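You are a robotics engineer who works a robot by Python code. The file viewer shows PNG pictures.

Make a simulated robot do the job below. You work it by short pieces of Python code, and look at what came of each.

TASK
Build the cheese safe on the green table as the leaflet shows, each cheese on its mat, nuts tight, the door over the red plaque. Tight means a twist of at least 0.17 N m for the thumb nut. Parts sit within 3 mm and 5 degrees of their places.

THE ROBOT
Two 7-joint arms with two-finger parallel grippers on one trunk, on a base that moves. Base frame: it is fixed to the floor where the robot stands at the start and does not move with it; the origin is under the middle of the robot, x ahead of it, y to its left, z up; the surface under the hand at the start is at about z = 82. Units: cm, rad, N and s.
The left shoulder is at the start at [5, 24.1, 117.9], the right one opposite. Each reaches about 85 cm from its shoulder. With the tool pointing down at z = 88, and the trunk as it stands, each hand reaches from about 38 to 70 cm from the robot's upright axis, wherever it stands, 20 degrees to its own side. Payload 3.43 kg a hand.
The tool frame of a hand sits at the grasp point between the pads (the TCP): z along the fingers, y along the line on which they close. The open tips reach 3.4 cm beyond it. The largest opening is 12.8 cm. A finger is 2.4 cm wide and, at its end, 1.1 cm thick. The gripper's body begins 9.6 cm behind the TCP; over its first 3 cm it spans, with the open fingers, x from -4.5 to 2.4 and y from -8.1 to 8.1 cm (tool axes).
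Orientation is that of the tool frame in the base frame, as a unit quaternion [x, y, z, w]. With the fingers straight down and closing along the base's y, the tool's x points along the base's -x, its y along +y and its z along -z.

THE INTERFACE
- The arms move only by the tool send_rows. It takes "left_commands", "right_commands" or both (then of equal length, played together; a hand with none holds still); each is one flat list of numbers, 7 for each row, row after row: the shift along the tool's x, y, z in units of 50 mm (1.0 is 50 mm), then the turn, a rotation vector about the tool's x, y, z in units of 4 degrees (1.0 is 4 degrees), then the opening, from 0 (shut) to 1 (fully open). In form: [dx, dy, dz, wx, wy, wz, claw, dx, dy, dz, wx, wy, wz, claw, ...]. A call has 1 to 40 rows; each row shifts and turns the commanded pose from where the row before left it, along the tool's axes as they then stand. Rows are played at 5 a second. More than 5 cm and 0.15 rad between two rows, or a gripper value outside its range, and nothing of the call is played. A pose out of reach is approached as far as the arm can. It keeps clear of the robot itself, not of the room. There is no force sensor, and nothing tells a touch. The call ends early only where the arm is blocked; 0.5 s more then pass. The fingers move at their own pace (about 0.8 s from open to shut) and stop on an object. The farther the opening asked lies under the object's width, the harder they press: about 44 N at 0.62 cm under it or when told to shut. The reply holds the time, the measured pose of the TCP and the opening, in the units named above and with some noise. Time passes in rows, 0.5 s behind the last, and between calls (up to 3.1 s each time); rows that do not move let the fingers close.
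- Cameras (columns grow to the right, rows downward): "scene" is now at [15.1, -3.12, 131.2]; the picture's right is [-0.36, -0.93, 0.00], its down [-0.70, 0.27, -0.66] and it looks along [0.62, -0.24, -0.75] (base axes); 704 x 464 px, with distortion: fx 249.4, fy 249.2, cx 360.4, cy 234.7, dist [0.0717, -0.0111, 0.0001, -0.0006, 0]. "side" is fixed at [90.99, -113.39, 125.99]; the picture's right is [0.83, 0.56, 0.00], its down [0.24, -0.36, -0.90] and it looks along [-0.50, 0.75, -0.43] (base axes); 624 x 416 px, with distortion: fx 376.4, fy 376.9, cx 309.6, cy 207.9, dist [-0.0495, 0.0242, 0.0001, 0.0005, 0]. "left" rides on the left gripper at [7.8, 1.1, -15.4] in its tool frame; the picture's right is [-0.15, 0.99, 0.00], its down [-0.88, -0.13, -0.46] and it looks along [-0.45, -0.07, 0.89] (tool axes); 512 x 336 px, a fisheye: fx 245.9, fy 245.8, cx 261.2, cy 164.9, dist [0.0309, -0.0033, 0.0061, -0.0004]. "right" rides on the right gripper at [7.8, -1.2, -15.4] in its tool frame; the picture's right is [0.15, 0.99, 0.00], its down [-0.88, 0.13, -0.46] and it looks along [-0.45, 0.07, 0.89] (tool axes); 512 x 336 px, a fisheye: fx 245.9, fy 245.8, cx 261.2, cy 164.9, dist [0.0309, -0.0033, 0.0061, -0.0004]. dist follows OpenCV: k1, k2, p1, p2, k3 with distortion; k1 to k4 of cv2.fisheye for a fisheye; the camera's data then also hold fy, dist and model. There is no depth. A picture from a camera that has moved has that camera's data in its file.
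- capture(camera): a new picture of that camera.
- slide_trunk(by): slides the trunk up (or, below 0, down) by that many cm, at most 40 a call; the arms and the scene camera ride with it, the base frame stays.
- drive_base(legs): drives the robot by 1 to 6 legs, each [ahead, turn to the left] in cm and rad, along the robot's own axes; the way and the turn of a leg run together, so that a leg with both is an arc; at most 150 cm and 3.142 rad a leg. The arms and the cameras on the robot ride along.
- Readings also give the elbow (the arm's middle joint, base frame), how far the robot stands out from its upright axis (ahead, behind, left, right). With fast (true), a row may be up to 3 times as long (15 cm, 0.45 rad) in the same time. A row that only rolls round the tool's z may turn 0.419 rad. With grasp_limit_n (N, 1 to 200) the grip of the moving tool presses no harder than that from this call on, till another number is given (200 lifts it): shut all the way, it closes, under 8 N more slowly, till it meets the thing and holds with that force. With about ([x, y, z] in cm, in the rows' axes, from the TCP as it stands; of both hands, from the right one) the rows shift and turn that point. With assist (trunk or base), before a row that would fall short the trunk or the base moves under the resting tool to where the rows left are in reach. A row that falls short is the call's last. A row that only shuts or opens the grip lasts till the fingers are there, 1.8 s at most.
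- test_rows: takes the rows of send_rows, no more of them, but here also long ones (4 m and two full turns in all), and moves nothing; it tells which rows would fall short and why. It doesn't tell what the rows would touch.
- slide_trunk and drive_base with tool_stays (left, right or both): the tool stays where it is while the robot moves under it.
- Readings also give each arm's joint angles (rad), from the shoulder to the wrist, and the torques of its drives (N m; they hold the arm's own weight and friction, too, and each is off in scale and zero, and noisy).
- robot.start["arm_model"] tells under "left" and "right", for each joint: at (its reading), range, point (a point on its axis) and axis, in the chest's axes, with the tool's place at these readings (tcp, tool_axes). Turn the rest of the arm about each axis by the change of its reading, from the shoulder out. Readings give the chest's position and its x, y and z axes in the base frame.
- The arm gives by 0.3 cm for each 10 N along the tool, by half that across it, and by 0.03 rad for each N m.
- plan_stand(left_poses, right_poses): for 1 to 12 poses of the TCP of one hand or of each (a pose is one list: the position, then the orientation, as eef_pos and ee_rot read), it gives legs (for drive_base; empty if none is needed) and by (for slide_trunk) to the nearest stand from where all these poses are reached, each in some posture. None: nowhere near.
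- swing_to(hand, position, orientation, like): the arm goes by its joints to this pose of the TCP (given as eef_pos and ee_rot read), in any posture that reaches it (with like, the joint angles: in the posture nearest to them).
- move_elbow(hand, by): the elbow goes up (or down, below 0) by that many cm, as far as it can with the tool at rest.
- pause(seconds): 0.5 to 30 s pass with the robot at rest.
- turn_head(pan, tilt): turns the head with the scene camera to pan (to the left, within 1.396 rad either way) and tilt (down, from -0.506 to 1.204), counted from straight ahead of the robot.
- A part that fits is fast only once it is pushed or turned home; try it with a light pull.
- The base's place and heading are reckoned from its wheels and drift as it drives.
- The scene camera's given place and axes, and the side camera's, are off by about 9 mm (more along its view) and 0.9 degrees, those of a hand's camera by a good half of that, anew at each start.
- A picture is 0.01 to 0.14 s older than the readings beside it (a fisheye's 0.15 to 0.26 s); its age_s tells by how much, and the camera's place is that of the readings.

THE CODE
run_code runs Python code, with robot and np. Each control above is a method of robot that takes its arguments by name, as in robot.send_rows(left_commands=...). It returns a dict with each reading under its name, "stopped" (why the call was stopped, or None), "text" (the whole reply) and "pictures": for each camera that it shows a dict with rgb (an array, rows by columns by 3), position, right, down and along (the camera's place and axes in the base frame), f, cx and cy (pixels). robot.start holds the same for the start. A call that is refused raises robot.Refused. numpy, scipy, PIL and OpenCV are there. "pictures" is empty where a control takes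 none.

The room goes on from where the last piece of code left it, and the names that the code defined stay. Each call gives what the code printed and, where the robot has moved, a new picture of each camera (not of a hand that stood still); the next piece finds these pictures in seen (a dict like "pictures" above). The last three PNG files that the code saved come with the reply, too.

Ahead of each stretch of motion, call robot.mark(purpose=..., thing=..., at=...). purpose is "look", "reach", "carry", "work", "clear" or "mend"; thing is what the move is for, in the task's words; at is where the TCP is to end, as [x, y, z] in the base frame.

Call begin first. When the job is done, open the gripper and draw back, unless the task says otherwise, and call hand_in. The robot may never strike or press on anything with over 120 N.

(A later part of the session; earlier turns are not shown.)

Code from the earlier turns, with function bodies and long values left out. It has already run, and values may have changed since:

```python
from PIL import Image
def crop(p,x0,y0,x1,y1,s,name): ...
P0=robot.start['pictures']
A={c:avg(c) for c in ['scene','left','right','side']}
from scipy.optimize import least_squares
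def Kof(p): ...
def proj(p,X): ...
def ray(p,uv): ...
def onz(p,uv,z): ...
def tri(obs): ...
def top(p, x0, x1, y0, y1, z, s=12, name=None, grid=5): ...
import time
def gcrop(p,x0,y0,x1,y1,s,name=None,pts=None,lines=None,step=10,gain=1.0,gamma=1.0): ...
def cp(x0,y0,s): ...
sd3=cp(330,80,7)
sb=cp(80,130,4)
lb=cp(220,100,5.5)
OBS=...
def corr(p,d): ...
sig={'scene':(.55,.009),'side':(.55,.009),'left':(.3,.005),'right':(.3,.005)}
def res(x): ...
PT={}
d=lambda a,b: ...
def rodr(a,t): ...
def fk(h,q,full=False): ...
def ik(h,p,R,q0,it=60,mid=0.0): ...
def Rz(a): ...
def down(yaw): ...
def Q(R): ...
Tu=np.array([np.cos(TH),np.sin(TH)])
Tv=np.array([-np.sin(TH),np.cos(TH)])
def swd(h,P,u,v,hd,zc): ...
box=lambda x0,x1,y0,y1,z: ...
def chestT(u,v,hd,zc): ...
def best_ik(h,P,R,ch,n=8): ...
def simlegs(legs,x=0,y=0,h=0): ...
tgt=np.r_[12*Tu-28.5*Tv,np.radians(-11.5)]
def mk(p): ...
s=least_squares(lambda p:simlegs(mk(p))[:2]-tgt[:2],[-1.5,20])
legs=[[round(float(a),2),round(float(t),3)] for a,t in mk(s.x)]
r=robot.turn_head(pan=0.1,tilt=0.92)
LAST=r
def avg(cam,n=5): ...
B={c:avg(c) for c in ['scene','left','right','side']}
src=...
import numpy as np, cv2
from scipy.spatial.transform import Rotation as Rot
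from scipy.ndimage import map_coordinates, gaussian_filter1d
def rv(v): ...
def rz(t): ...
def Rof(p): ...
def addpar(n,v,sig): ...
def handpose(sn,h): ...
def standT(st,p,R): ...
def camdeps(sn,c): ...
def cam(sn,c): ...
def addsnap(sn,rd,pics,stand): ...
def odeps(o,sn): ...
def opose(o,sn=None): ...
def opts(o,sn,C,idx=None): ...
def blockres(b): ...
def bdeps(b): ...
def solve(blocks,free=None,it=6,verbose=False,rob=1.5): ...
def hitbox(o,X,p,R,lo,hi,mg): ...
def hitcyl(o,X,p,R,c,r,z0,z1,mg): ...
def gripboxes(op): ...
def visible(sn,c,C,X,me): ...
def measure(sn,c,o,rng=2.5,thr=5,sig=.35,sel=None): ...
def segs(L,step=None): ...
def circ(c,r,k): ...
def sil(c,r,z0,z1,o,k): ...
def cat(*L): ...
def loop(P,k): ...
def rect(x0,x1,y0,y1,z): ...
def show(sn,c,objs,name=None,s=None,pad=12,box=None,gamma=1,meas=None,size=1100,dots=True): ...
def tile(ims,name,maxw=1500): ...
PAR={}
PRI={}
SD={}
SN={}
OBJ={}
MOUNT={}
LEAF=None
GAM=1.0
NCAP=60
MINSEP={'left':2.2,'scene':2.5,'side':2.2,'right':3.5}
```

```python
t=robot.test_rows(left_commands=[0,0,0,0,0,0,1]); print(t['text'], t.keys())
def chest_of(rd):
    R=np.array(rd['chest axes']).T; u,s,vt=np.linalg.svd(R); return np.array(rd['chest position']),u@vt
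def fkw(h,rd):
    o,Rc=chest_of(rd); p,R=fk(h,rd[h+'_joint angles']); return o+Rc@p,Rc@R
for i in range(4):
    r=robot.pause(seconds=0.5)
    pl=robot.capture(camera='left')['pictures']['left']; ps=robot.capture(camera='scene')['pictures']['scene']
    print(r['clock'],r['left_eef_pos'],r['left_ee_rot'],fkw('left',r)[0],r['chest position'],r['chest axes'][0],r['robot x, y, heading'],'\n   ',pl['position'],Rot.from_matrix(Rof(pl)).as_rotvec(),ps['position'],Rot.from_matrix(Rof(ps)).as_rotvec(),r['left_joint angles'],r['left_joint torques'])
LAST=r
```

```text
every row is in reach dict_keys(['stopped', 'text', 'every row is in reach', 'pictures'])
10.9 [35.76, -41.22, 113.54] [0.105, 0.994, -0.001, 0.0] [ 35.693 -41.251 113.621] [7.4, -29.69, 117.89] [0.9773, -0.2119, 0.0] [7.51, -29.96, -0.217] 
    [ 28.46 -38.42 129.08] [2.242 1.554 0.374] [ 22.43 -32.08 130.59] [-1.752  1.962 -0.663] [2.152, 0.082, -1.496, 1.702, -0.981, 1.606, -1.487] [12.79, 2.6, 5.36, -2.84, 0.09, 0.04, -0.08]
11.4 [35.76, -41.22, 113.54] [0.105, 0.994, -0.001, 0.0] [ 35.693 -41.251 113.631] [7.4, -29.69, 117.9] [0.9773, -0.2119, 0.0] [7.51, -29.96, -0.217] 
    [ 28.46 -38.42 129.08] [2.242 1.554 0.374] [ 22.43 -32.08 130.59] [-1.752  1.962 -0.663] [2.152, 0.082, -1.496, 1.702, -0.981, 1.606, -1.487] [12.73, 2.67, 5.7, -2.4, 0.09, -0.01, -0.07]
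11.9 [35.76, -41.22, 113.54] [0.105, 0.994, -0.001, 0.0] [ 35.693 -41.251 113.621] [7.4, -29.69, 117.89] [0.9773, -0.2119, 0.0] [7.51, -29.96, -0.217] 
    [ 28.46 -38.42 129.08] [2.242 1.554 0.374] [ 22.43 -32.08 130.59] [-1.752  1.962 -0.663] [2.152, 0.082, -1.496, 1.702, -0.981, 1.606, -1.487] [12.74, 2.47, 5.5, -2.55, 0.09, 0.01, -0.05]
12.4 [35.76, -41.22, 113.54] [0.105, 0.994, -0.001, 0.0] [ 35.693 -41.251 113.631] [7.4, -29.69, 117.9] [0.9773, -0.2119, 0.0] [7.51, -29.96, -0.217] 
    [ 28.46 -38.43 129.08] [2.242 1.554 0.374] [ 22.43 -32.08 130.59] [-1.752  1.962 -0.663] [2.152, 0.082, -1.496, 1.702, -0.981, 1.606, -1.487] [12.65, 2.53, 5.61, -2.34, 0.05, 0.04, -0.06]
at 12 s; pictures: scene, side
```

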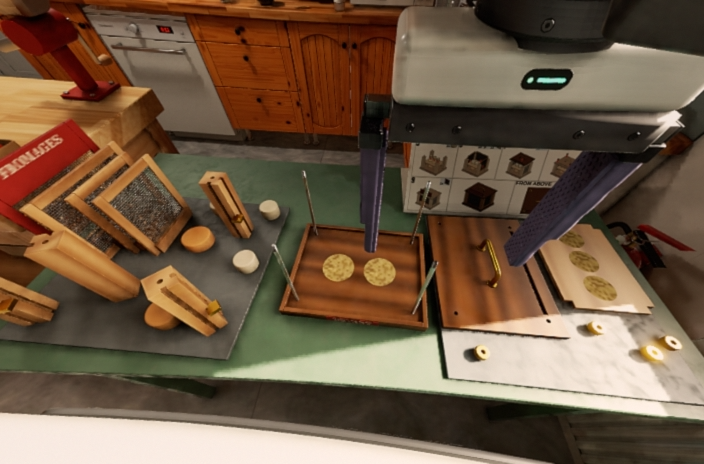

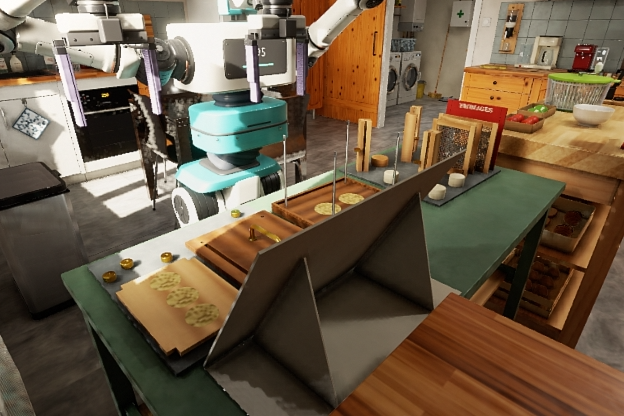

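```python
MOUNT['left']=(np.array([7.76,1.14,-15.39]),MOUNT['left'][1]); MOUNT['right']=(np.array([7.76,-1.17,-15.39]),MOUNT['right'][1])
def addsnap(sn,rd,pics,stand,objs=None):
    S={'stand':stand,'pic':{},'rd':{k:v for k,v in rd.items() if k not in('pictures','arm_model')},'objs':list(objs or [])}
    for h in('left','right'):
        E=[(np.array(rd[h+'_eef_pos'],float),Rot.from_quat(rd[h+'_ee_rot']).as_matrix()),fkw(h,rd)]
        if h in pics:
            R=Rof(pics[h])@MOUNT[h][1].T; E.append((pics[h]['position']-E[1][1]@MOUNT[h][0],R))
        S[h+'_E']=E
        S[h]=(np.mean([e[0] for e in E],0),Rot.from_matrix([e[1] for e in E]).mean().as_matrix()); S[h+'_open']=rd[h+'_opening']
        addpar('h_%s@%s'%(h,sn),np.zeros(6),[.06,.06,.06,.0015,.0015,.0015])
    addpar('h_scene@'+sn,np.zeros(6),[.08,.08,.08,.002,.002,.002])
    for c,p in pics.items():
        p=dict(p); p['R0']=Rof(p); S['pic'][c]=p
    SN[sn]=S
for c in sig: addpar('m_'+c,np.zeros(6),[sig[c][0]]*2+[sig[c][0]*1.5]+[sig[c][1]]*3)
addpar('stand0',[0,0,0],[1.5,1.5,.03])
addsnap('A',robot.start,A,0); addsnap('B',LAST,B,1)
ba=cp(0,110,4.6); bb=cp(235,35,5); bc=cp(170,65,6)
OB={'scene':{'p1t':ba(735,788),'p2t':ba(976,312),'p3t':ba(208,606),'w1t':ba(1126,685),'w3t':ba(1236,443),'slFR':ba(1044,1147),'doorT2':ba(323,40),'rFLt':ba(1258,625),'baseFL':ba(1286,918)},
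'left':{'p1t':bb(1273,259),'p2t':bb(1200,823),'slFR':bb(882,34),'matR':bb(306,558),'rFRb':bb(103,372),'rFRt':bb(89,572),'rFLb':bb(688,322),'rFLt':bb(958,486),'rBRb':bb(157,757),'baseFR':bb(27,322),'baseFL':bb(757,256),'baseBR':bb(108,824),'roofhC':bb(24,902),'w1t':bb(962,483)},
'right':{'roofhA':bc(740,476),'roofhB':bc(1188,528),'roofhC':bc(1022,1003),'roofhD':bc(646,987),'n1':bc(1152,345),'n2':bc(502,441),'n3':bc(301,320),'n4':bc(177,368),'shA':bc(140,537),'shB':bc(183,507),'shC':bc(559,538),'shD':bc(598,580),'shE':bc(156,955),'shF':bc(190,990),'marA':bc(150,97),'marB':bc(1326,247),'roofcA':bc(676,387),'roofcB':bc(1274,465),'sm1':bc(361,642),'sm2':bc(355,782),'sm3':bc(348,915)}}
del OBS['rBRt']['left']; del OBS['sm1']['scene']
OBS['w3t']={'scene':sb(1008,289),'side':sd3(752,757)}; PT['w3t']=np.array([68,-15,86.])
PB=[]
for k,o in OBS.items():
    addpar('pt_'+k,PT[k],50)
    for c,uv in o.items():
        if uv is not None: PB.append(dict(kind='pt',sn='A',c=c,o='pt_'+k,m=np.array(uv),sig=.4))
for c,o in OB.items():
    for k,uv in o.items(): PB.append(dict(kind='pt',sn='B',c=c,o='pt_'+k,m=np.array(uv),sig=.4))
solve(PB,it=3,rob=100); solve(PB,it=15,verbose=True)
for n in ['m_scene','m_side','m_left','m_right','stand0']: print(n,PAR[n],SD[n])
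for k in OBS: print(k,PAR['pt_'+k].round(2),[round(float(np.linalg.norm(blockres(b))*.4),1) for b in PB if b['o']=='pt_'+k])
gcrop(B['scene'],260,160,460,340,7,'a.png')
gcrop(B['left'],50,50,260,240,6.5,'b.png')
gcrop(B['scene'],420,200,704,420,5,'c.png')
```

```text
solve: N 207 rms 0.784 its 15
m_scene [-0.354 -0.242 -0.764  0.009  0.008 -0.006] [0.226 0.222 0.273 0.003 0.003 0.003]
m_side [-0.016  0.263 -0.209 -0.009  0.006 -0.005] [0.344 0.391 0.609 0.003 0.003 0.003]
m_left [-0.536  0.098  0.693  0.001  0.    -0.005] [0.199 0.194 0.264 0.003 0.002 0.003]
m_right [ 0.323  0.016 -0.472  0.001  0.001  0.001] [0.208 0.195 0.264 0.003 0.002 0.003]
stand0 [1.064 0.447 0.007] [0.116 0.191 0.002]
roofhA [ 35.16 -68.63  83.92] [0.7, 0.2, 0.3, 0.1, 0.4]
roofhB [ 38.02 -52.28  84.05] [0.4, 0.1, 0.3, 0.1, 0.1]
roofhC [ 60.3  -56.26  83.95] [0.1, 0.2, 0.4, 0.5, 0.4]
roofcA [ 32.1  -70.54  83.67] [0.9, 0.4, 0.4, 0.3, 0.4]
roofcB [ 35.85 -49.03  83.83] [0.2, 1.2, 0.6, 0.4, 0.1]
n1 [ 31.1  -54.4   84.15] [0.3, 0.3, 0.1, 0.9, 0.2]
n2 [ 33.34 -76.4   84.18] [0.1, 0.1, 0.2, 0.1]
n3 [ 28.73 -82.44  84.17] [0.3, 0.2, 0.1, 0.1]
n4 [ 29.99 -86.7   84.2 ] [0.2, 0.2, 0.2, 0.4]
sm1 [ 40.44 -81.97  84.17] [0.1, 0.3, 0.2, 0.3]
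sm2 [ 46.52 -83.02  84.07] [0.1, 0.4, 0.1, 0.4]
sm3 [ 52.66 -84.17  84.11] [0.1, 0.1, 0.3, 0.1, 0.3]
shA [ 35.97 -89.03  84.11] [0.2, 0.3, 0.7, 0.6]
shB [ 34.97 -87.39  83.97] [0.7, 0.6, 0.4, 0.3]
shC [ 37.02 -74.86  84.05] [0.4, 0.8, 0.5, 0.6]
shD [ 38.65 -73.61  84.11] [0.2, 0.5, 0.4]
shE [ 54.62 -92.44  84.19] [0.1, 0.3, 0.4]
shF [ 56.33 -91.26  84.28] [0.1, 1.2, 0.1, 0.3]
marA [ 21.25 -86.84  82.36] [0.1, 0.8, 1.2, 0.1]
marB [ 28.06 -47.41  82.83] [0.2, 0.2, 0.1, 0.1]
baseFR [ 35.87 -45.95  84.54] [0.6, 0.8, 2.0, 0.7, 0.2]
baseBR [ 57.19 -50.86  84.43] [0.2, 0.2, 0.4]
matR [ 48.45 -39.23  83.87] [0.3, 0.2, 0.1, 0.0]
matL [ 50.42 -30.58  83.93] [0.6, 0.4, 0.0]
rFRb [ 38.96 -44.13  83.79] [0.5, 0.2, 0.3, 0.4, 1.2]
rFRt [ 38.83 -43.99 102.46] [0.6, 0.2, 0.1, 0.9, 0.2]
rBRt [ 55.11 -47.9  102.26] [0.1, 0.1]
rBRb [ 55.34 -48.03  83.47] [0.2, 0.4, 0.2, 0.5]
rFLb [ 43.94 -21.96  83.94] [0.3, 0.2, 0.3]
rFLt [ 43.95 -22.14 102.37] [0.1, 0.3, 0.2, 0.2]
slFR [ 35.06 -10.41  82.85] [0.1, 0.3, 0.2, 0.0, 0.2]
slFL [43.88 28.13 83.19] [0.3, 0.5]
slBR [ 70.94 -18.56  82.94] [0.0, 0.0]
p1t [41.75 -6.95 99.57] [0.3, 0.1, 0.0, 0.1, 0.3]
p2t [63.26 -8.52 99.6 ] [0.2, 0.1, 0.2, 0.5]
p3t [50.16 10.47 99.72] [0.5, 0.2, 0.2]
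p4t [47.37 22.93 99.69] [0.0, 0.0]
c1t [44.14  1.06 85.76] [0.5, 0.7, 0.2]
c2t [61.95  0.4  84.56] [0.3, 0.3]
w1t [ 53.58 -11.12  85.98] [0.7, 1.3, 0.3, 0.5, 0.7]
w2t [70.69 -2.5  86.19] [0.1, 0.0]
doorT1 [ 58.38  22.45 103.63] [0.1, 0.1]
doorT2 [ 77.83  18.08 103.55] [0.2, 1.1, 0.3]
roofhD [ 57.34 -72.49  83.94] [0.2, 0.3, 0.3]
rBLb [ 60.28 -26.    83.78] [1.5, 1.0, 0.1]
baseFL [ 42.06 -18.83  84.49] [0.4, 0.6, 0.4, 0.4]
baseBL [ 62.69 -23.5   85.02] [0.1, 0.1]
w3t [ 68.69 -14.35  85.89] [0.5, 0.5, 0.0]
at 12 s; pictures: a.png, b.png, c.png
```

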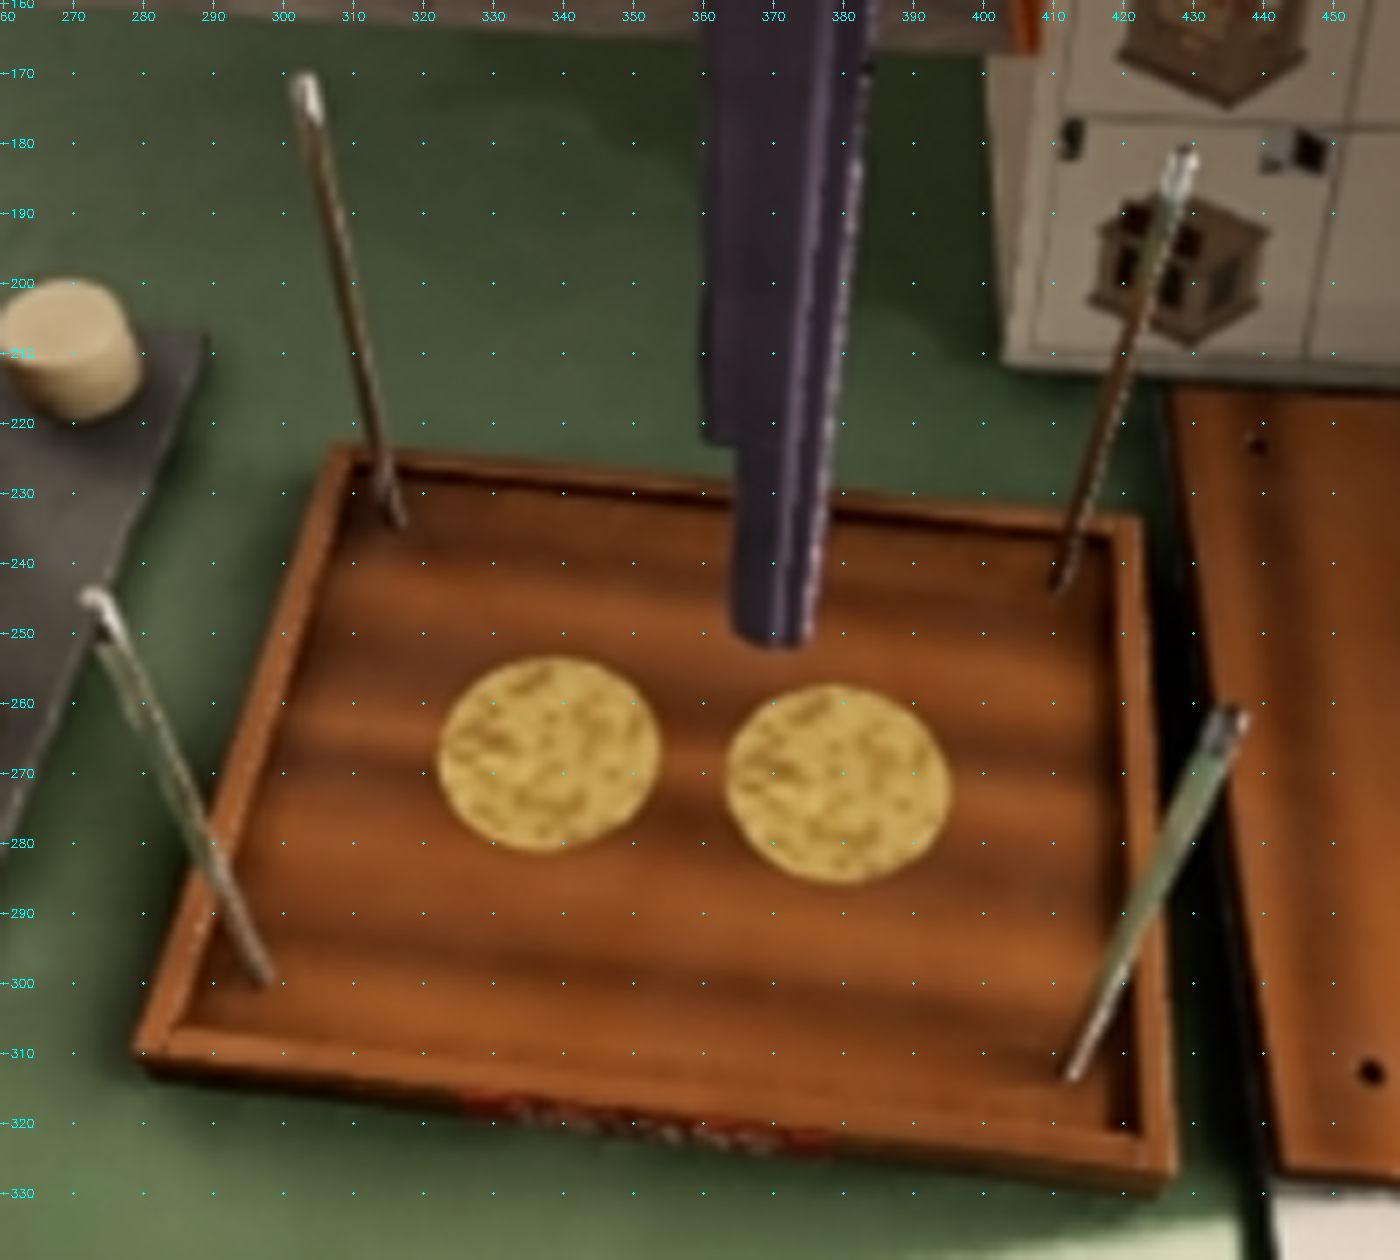

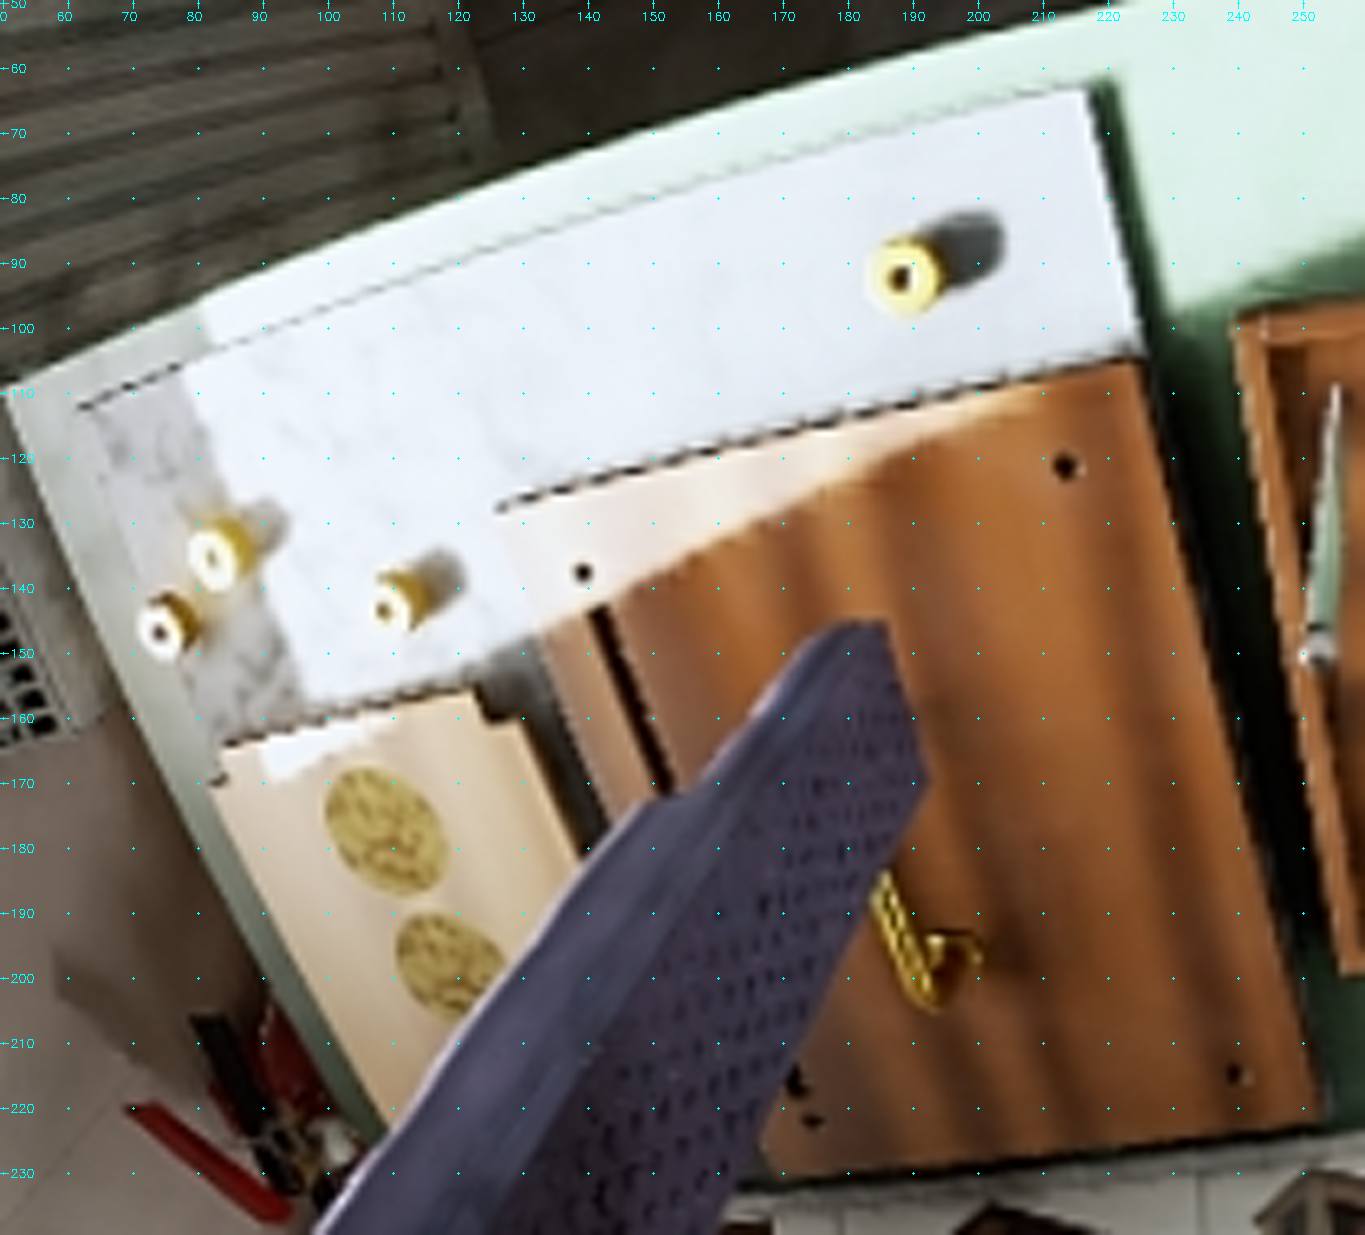

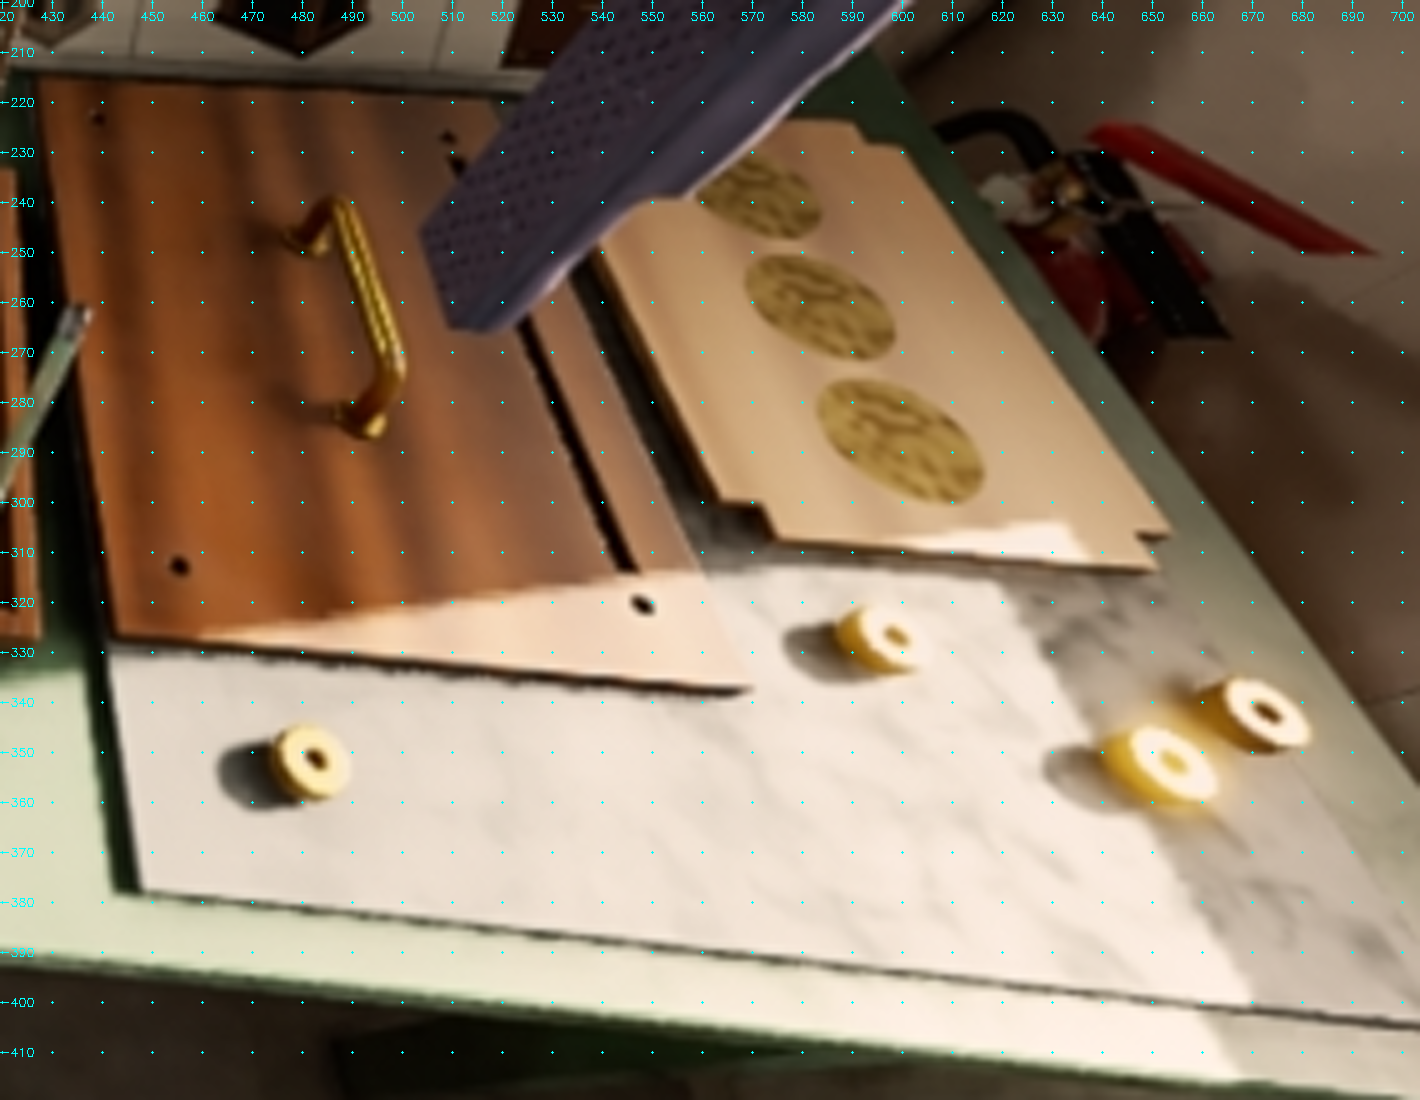

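```python
c1=cp(260,160,7); c2=cp(50,50,6.5); c3=cp(420,200,5)
more={'scene':{'rBLb':c1(402,524),'rFLb':c1(267,979),'rFRt':c1(1231,716),'rFRb':c1(1073,1076),'rBRt':c1(1182,157),'rBRb':c1(1058,590),'matL':c1(549,754),'matR':c1(838,784),'baseBL':c1(332,442),'baseBR':c1(1140,518),'baseFR':c1(1175,1173),'roofhB':c1(1371,1072),'roofhC':c1(1256,443),'slBR':c1(208,333),
'roofhA':c3(643,605),'roofhD':c3(448,137),'n1':c3(316,760),'n2':c3(896,636),'n3':c3(1174,763),'n4':c3(1267,712),'sm1':c3(900,441),'sm2':c3(820,307),'shA':c3(1172,535),'shB':c3(1157,569),'shC':c3(780,538),'shD':c3(722,500),'shE':c3(900,146),'shF':c3(855,124),'marB':c3(142,889)},
'left':{'roofhA':c2(583,573),'roofhB':c2(1065,466),'roofhD':c2(812,1121),'n1':c2(901,278),'n2':c2(384,609),'n3':c2(212,557),'n4':c2(160,632),'sm1':c2(385,831),'marB':c2(1087,92),'shC':c2(472,692),'shD':c2(518,720)}}
for c,o in more.items():
    for k,uv in o.items(): PB.append(dict(kind='pt',sn='B',c=c,o='pt_'+k,m=np.array(uv),sig=.4))
solve(PB,it=10,verbose=True)
pt=lambda k:PAR['pt_'+k]
LEAF=(np.array([67.,-49.2,82.2]),np.array([59.2,-90.4,82.2]),np.array([81.3,-52,108.2]))
# --- models
def geo_safe(O,o):
    hx,hy,rw,rt,zb,rx,ry,H,rr,my,mr=PAR['dsafe']
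    L=[segs(loop(rect(-hx,hx,-hy,hy,rt),14)+loop(rect(-hx+rw,hx-rw,-hy+rw,hy-rw,rt),14)),circ((0,my,.05),mr,28),circ((0,-my,.05),mr,28)]
    return cat(*L)
def sol_safe(O):
    hx,hy,rw,rt,zb,rx,ry,H,rr,my,mr=PAR['dsafe']
    return [('box',(-hx,-hy,zb),(hx,hy,0),-.04),('box',(-hx,-hy,0),(-hx+rw,hy,rt),-.04),('box',(hx-rw,-hy,0),(hx,hy,rt),-.04),('box',(-hx,-hy,0),(hx,-hy+rw,rt),-.04),('box',(-hx,hy-rw,0),(hx,hy,rt),-.04)]
CORN={'FL':(-1,1),'FR':(-1,-1),'BR':(1,-1),'BL':(1,1)}
def geo_rods(O,o):
    hx,hy,rw,rt,zb,rx,ry,H,rr,my,mr=PAR['dsafe']
    return cat(*[sil((sx*rx,sy*ry),rr,.5,H-.3,o,26) for sx,sy in CORN.values()])
def sol_rods(O):
    hx,hy,rw,rt,zb,rx,ry,H,rr,my,mr=PAR['dsafe']
    return [('cyl',(sx*rx,sy*ry),rr,0,H) for sx,sy in CORN.values()]
addpar('dsafe',[10.95,13.9,.7,.65,-1.6,8.4,11.3,18.5,.25,4.45,3.4],[.5,.5,.3,.3,.1,.3,.3,.5,.1,.3,.3])
ctr=(pt('rFRb')+pt('rBRb')+pt('rFLb')+pt('rBLb'))/4
addpar('safe',[ctr[0],ctr[1],83.85,np.radians(-13.0)],[1,1,1,.1])
OBJ['safe']=dict(par=['safe','dsafe'],geo=geo_safe,solid=sol_safe); OBJ['rods']=dict(par=['safe','dsafe'],geo=geo_rods,solid=sol_rods,nearw=.5)
def geo_post(O,o):
    a,H,g,gd,b0,b1,z0,z1,hr,go=PAR['dpost']
    L=[((x,y,0),(x,y,H),20) for x,y in((a,a),(-a,a),(-a,-a),(a,-a))]+loop(rect(-a,a,-a,a,H),5)+loop(rect(-a,a,-a,a,0),5)
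    L+=[((a,go+s*g,0),(a,go+s*g,H),14) for s in(-1,1)]+[((go+s*g,a,0),(go+s*g,a,H),14) for s in(-1,1)]
    L+=loop(rect(b0,b1,b0,b1,z1),3)
    return cat(segs(L),circ((0,0,H),hr,8))
def sol_post(O):
    a,H,g,gd,b0,b1,z0,z1,hr,go=PAR['dpost']; return [('box',(-a,-a,0),(a,a,H)),('box',(b0,b0,z0),(b1,b1,z1))]
addpar('dpost',[1.62,16.8,.28,.6,1.3,2.8,6.4,6.9,.33,0],[.2,.5,.15,1e-7,.4,.4,1e-7,1,.15,.2])
def geo_ch(O,o):
    r,H=PAR[O['par'][1]]; return cat(circ((0,0,H-.08),r-.05,28),circ((0,0,.08),r-.05,28),sil((0,0),r,.4,H-.4,o,3))
def sol_ch(O):
    r,H=PAR[O['par'][1]]; return [('cyl',(0,0),r-.06,0.08,H-.08)]
addpar('dbig',[2.7,2.7],.5); addpar('dsmall',[2.0,3.0],.5)
ZS=82.88
for k,xy in {'c1':pt('c1t')[:2],'c2':(60.6,.4),'w1':pt('w1t')[:2],'w2':pt('w2t')[:2],'w3':pt('w3t')[:2]}.items():
    addpar(k,[xy[0],xy[1],ZS],[2,2,.3]); OBJ[k]=dict(par=[k,'dbig' if k[0]=='c' else 'dsmall'],geo=geo_ch,solid=sol_ch)
# bracket directions from picked bracket centres
br={'p1':[('B','scene',ba(985,905)),('B','left',bb(1033,208)),('A','left',lb(128,322))],'p2':[('B','scene',ba(1097,498)),('B','left',bb(1046,666)),('A','left',lb(210,776))],'p3':[('A','scene',sb(530,555))],'p4':[('A','scene',sb(350,718)),('A','side',sd3(607,410))]}
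for k,L in br.items():
    X=tri([(cam(s_,c),uv) for s_,c,uv in L])[0] if len(L)>1 else onz(cam(*L[0][:2]),L[0][2],89.7)
    d=X-pt(k+'t'); ang=np.degrees(np.arctan2(d[1],d[0])); print(k,X,d,ang)
    addpar(k,[pt(k+'t')[0],pt(k+'t')[1],ZS,np.radians(ang-45)],[1,1,.3,.5]); OBJ[k]=dict(par=[k,'dpost'],geo=geo_post,solid=sol_post)
ALL=['safe','rods','p1','p2','p3','p4','c1','c2','w1','w2','w3']
for s_ in'AB': SN[s_]['objs']=list(ALL)
show('B','scene',['p1','p2','p3','p4','c1','c2','w1','w3'],'a.png',size=1300); show('A','left',['p1','p2','p3','p4','c1','c2','w1','w3'],'b.png',size=1200)
```

```text
solve: N 207 rms 0.82 its 10
p1 [ 41.157 -10.137  90.658] [-0.59  -3.112 -8.856] -100.7425025888361
p2 [ 60.596 -10.358  90.676] [-2.641 -1.775 -8.865] -146.09029142136694
p3 [52.898 14.254 89.7  ] [ 2.748  3.875 -9.947] 54.65184258196377
p4 [48.614 22.549 87.674] [  1.258  -0.28  -11.917] -12.550163030290204
at 12 s; pictures: a.png, b.png
```

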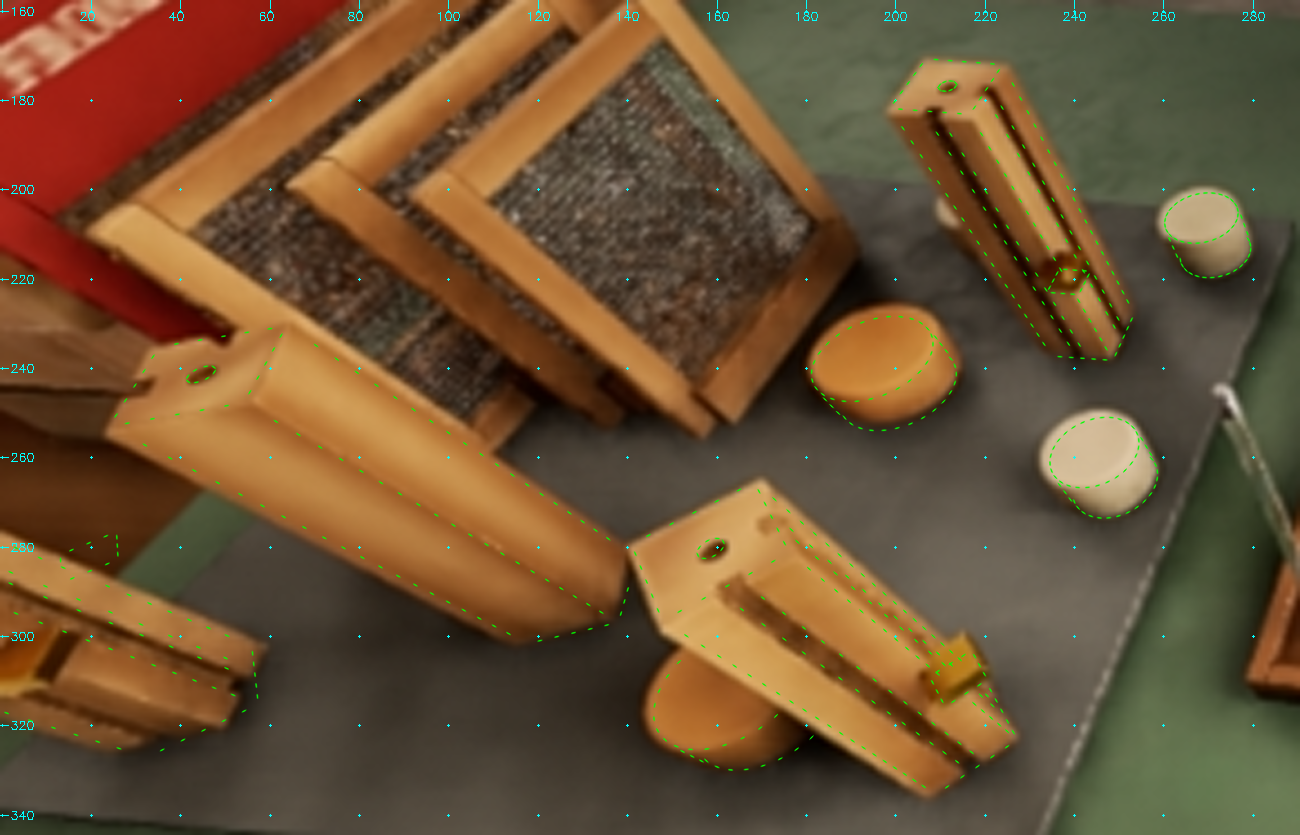

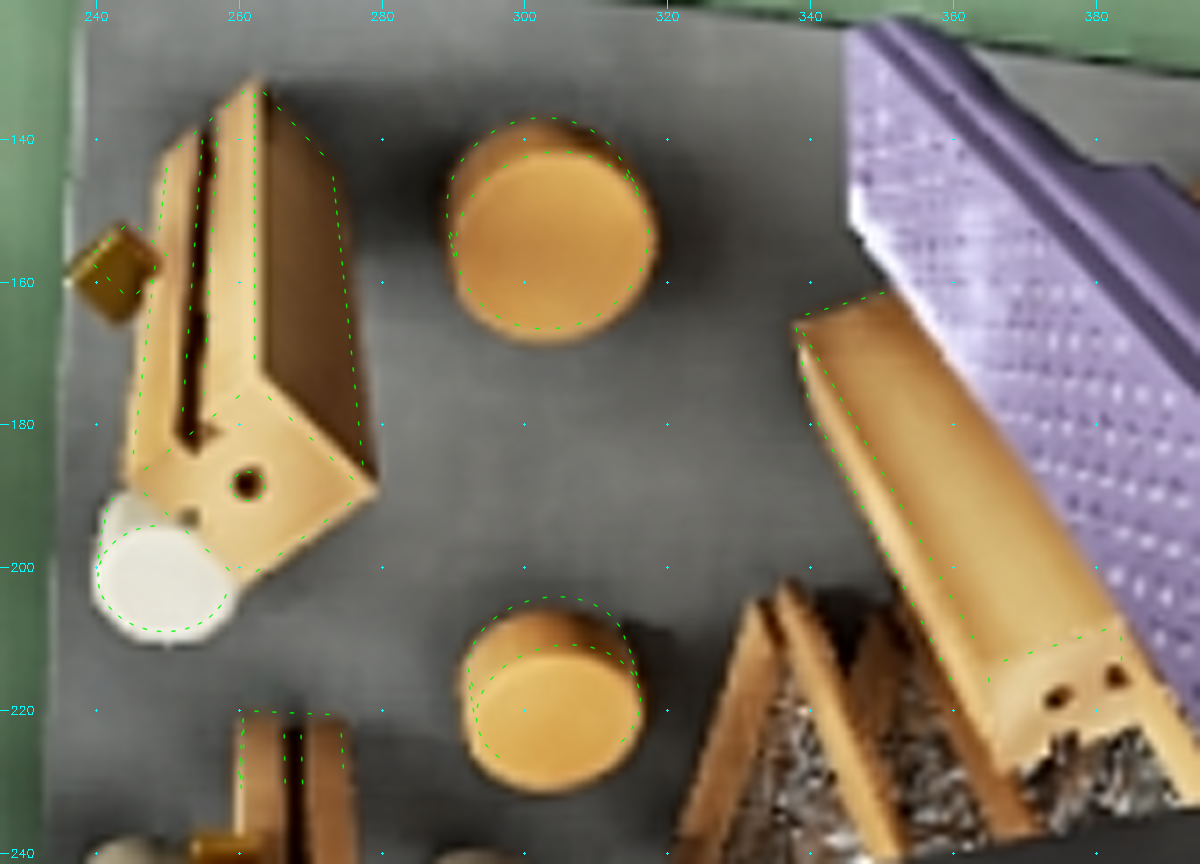

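```python
X=onz(cam('A','scene'),sb(350,718),90.7); d=X-pt('p4t'); print(d,np.degrees(np.arctan2(d[1],d[0])))
addpar('p4',[47.4,22.9,ZS,np.arctan2(d[1],d[0])-np.pi/4],[1,1,.3,.5])
addpar('dpost',[1.75,16.7,.28,.6,1.5,3.0,7.3,7.8,.33,0],[.2,.5,.15,1e-7,.4,.4,1e-7,1,.15,.2])
PAR['c2'][:2]=[60.9,.4]; PAR['dbig'][:]=[2.8,2.8]; PAR['dsmall'][:]=[2.08,3.1]
# tie the picked points to the models
for b in PB:
    k=b['o'][3:]
    if k in('p1t','p2t','p3t','p4t'): b['o']=k[:2]; b['loc']=lambda:np.array([0,0,PAR['dpost'][1]])
    elif k in('c1t','c2t','w1t','w2t','w3t','baseFL','baseFR','baseBL','baseBR'): b['w']=.05
    elif k[0]=='r' and k[1:3] in CORN:
        b['o']='rods'; b['loc']=(lambda s,t:lambda:np.array([s[0]*PAR['dsafe'][5],s[1]*PAR['dsafe'][6],PAR['dsafe'][7]*t]))(CORN[k[1:3]],k[3]=='t'); b['sig']=.7
EB={}
def remeasure(sns,objs=None,rng=2.5,cams=None):
    for s_ in sns:
        for c in SN[s_]['pic']:
            if cams and c not in cams: continue
            for o in (objs or SN[s_]['objs']):
                if o not in SN[s_]['objs']: continue
                b=measure(s_,c,o,rng)
                if b is None: EB.pop((s_,c,o),None)
                else: EB[(s_,c,o)]=b
t0=time.time()
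for rg in(3.5,2.5,1.5,1.2):
    remeasure('AB',rng=rg); solve(PB+list(EB.values()),it=4,verbose=True)
print(time.time()-t0)
def rep(names):
    for n in names: print(n,PAR[n],SD.get(n))
rep(['m_scene','m_side','m_left','m_right','stand0','safe','dsafe','dpost','dbig','dsmall','p1','p2','p3','p4','c1','c2','w1','w2','w3'])
print({k:(len(b['idx']),round(float(np.sqrt(np.median(blockres(b)**2))*b['sig']),2)) for k,b in EB.items()})
show('B','scene',ALL,'a.png',size=1500); show('B','left',ALL,'b.png',size=1300); show('A','scene',['p1','p2','p3','p4','c1','c2','w1','w2','w3'],'c.png',size=1200)
```

```text
[-1.581 -2.395 -8.891] -123.43043293256933
solve: N 234 rms 1.506 its 4
solve: N 234 rms 1.336 its 4
solve: N 234 rms 1.162 its 4
solve: N 234 rms 1.038 its 4
37.25026035308838
m_scene [-0.398 -0.151 -0.603  0.012  0.011 -0.01 ] [0.164 0.154 0.197 0.002 0.002 0.002]
m_side [-0.096 -0.097 -0.489 -0.015  0.007 -0.001] [0.325 0.15  0.446 0.001 0.002 0.001]
m_left [-0.595 -0.068  0.817 -0.003 -0.002 -0.007] [0.155 0.153 0.176 0.001 0.002 0.002]
m_right [ 0.234  0.012 -0.434 -0.    -0.002 -0.002] [0.18  0.161 0.192 0.002 0.002 0.002]
stand0 [0.962 0.53  0.007] [0.098 0.129 0.001]
safe [ 49.603 -35.101  83.75   -0.221] [0.17  0.167 0.096 0.003]
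dsafe [11.034 14.014  0.863  0.789 -1.6    8.199 11.369 18.415  0.238  4.483  3.41 ] [0.04  0.049 0.013 0.017 0.1   0.03  0.039 0.08  0.004 0.019 0.014]
dpost [ 1.797 16.373  0.345  0.6    1.302  3.129  7.3    7.818  0.314  0.035] [0.007 0.058 0.006 0.    0.023 0.019 0.    0.037 0.01  0.007]
dbig [2.892 2.511] [0.012 0.025]
dsmall [2.209 2.864] [0.01 0.02]
p1 [41.823 -6.979 82.84  -2.551] [0.188 0.207 0.096 0.004]
p2 [63.496 -8.5   82.867 -3.335] [0.213 0.219 0.096 0.005]
p3 [50.351 10.667 82.803  0.235] [0.221 0.254 0.096 0.004]
p4 [47.512 23.092 82.724 -3.029] [0.24  0.287 0.098 0.005]
c1 [44.323  0.973 82.857] [0.202 0.227 0.097]
c2 [61.128  0.317 82.956] [0.221 0.236 0.099]
w1 [ 53.713 -11.136  82.969] [0.195 0.205 0.096]
w2 [70.966 -2.502 82.982] [0.235 0.241 0.097]
w3 [ 68.763 -14.41   83.001] [0.218 0.214 0.096]
{('A', 'scene', 'safe'): (133, 0.12), ('A', 'scene', 'rods'): (102, 0.41), ('A', 'scene', 'p1'): (129, 0.15), ('A', 'scene', 'p2'): (55, 0.25), ('A', 'scene', 'p3'): (28, 0.09), ('A', 'scene', 'p4'): (153, 0.13), ('A', 'scene', 'c1'): (43, 0.12), ('A', 'scene', 'c2'): (47, 0.13), ('A', 'scene', 'w1'): (12, 0.14), ('A', 'scene', 'w2'): (8, 0.16), ('A', 'scene', 'w3'): (15, 0.2), ('A', 'left', 'safe'): (87, 0.2), ('A', 'left', 'rods'): (67, 0.17), ('A', 'left', 'p1'): (128, 0.22), ('A', 'left', 'p2'): (35, 0.29), ('A', 'left', 'p3'): (63, 0.17), ('A', 'left', 'c1'): (46, 0.16), ('A', 'left', 'c2'): (44, 0.16), ('A', 'left', 'w1'): (24, 0.12), ('A', 'right', 'safe'): (114, 0.24), ('A', 'right', 'rods'): (90, 0.38), ('A', 'right', 'p1'): (69, 0.29), ('A', 'right', 'p3'): (32, 0.23), ('A', 'right', 'p4'): (45, 0.24), ('A', 'right', 'c1'): (19, 0.31), ('A', 'side', 'safe'): (97, 0.15), ('A', 'side', 'rods'): (185, 0.3), ('A', 'side', 'p1'): (152, 0.26), ('A', 'side',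 'p2'): (90, 0.17), ('A', 'side', 'p3'): (132, 0.34), ('A', 'side', 'p4'): (67, 0.12), ('A', 'side', 'c1'): (49, 0.34), ('A', 'side', 'w1'): (38, 0.17), ('A', 'side', 'w2'): (49, 0.19), ('A', 'side', 'w3'): (31, 0.15), ('B', 'scene', 'safe'): (150, 0.21), ('B', 'scene', 'rods'): (192, 0.44), ('B', 'scene', 'p1'): (142, 0.11), ('B', 'scene', 'p2'): (156, 0.12), ('B', 'scene', 'p3'): (92, 0.12), ('B', 'scene', 'p4'): (55, 0.18), ('B', 'scene', 'c1'): (22, 0.28), ('B', 'scene', 'c2'): (45, 0.2), ('B', 'scene', 'w1'): (46, 0.16), ('B', 'scene', 'w2'): (9, 0.28), ('B', 'scene', 'w3'): (50, 0.16), ('B', 'left', 'safe'): (130, 0.15), ('B', 'left', 'rods'): (138, 0.29), ('B', 'left', 'p1'): (151, 0.13), ('B', 'left', 'p2'): (85, 0.08), ('B', 'left', 'p3'): (14, 0.09), ('B', 'left', 'c1'): (5, 0.15), ('B', 'left', 'c2'): (49, 0.18), ('B', 'left', 'w1'): (42, 0.2), ('B', 'right', 'safe'): (101, 0.22), ('B', 'right', 'rods'): (108, 0.36), ('B', 'right', 'p1'): (34, 0.31), ('B', 'right', 'c2'): (24, 0.17), ('B', 'right', 'w1'): (35, 0.34), ('B', 'right', 'w2'): (13, 0.35), ('B', 'right', 'w3'): (30, 0.27), ('B', 'side', 'safe'): (97, 0.16), ('B', 'side', 'rods'): (186, 0.24), ('B', 'side', 'p1'): (151, 0.25), ('B', 'side', 'p2'): (91, 0.2), ('B', 'side', 'p3'): (128, 0.33), ('B', 'side', 'p4'): (70, 0.13), ('B', 'side', 'c1'): (49, 0.26), ('B', 'side', 'w1'): (39, 0.15), ('B', 'side', 'w2'): (49, 0.19), ('B', 'side', 'w3'): (31, 0.11)}
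at 12 s; pictures: a.png, b.png, c.png
```

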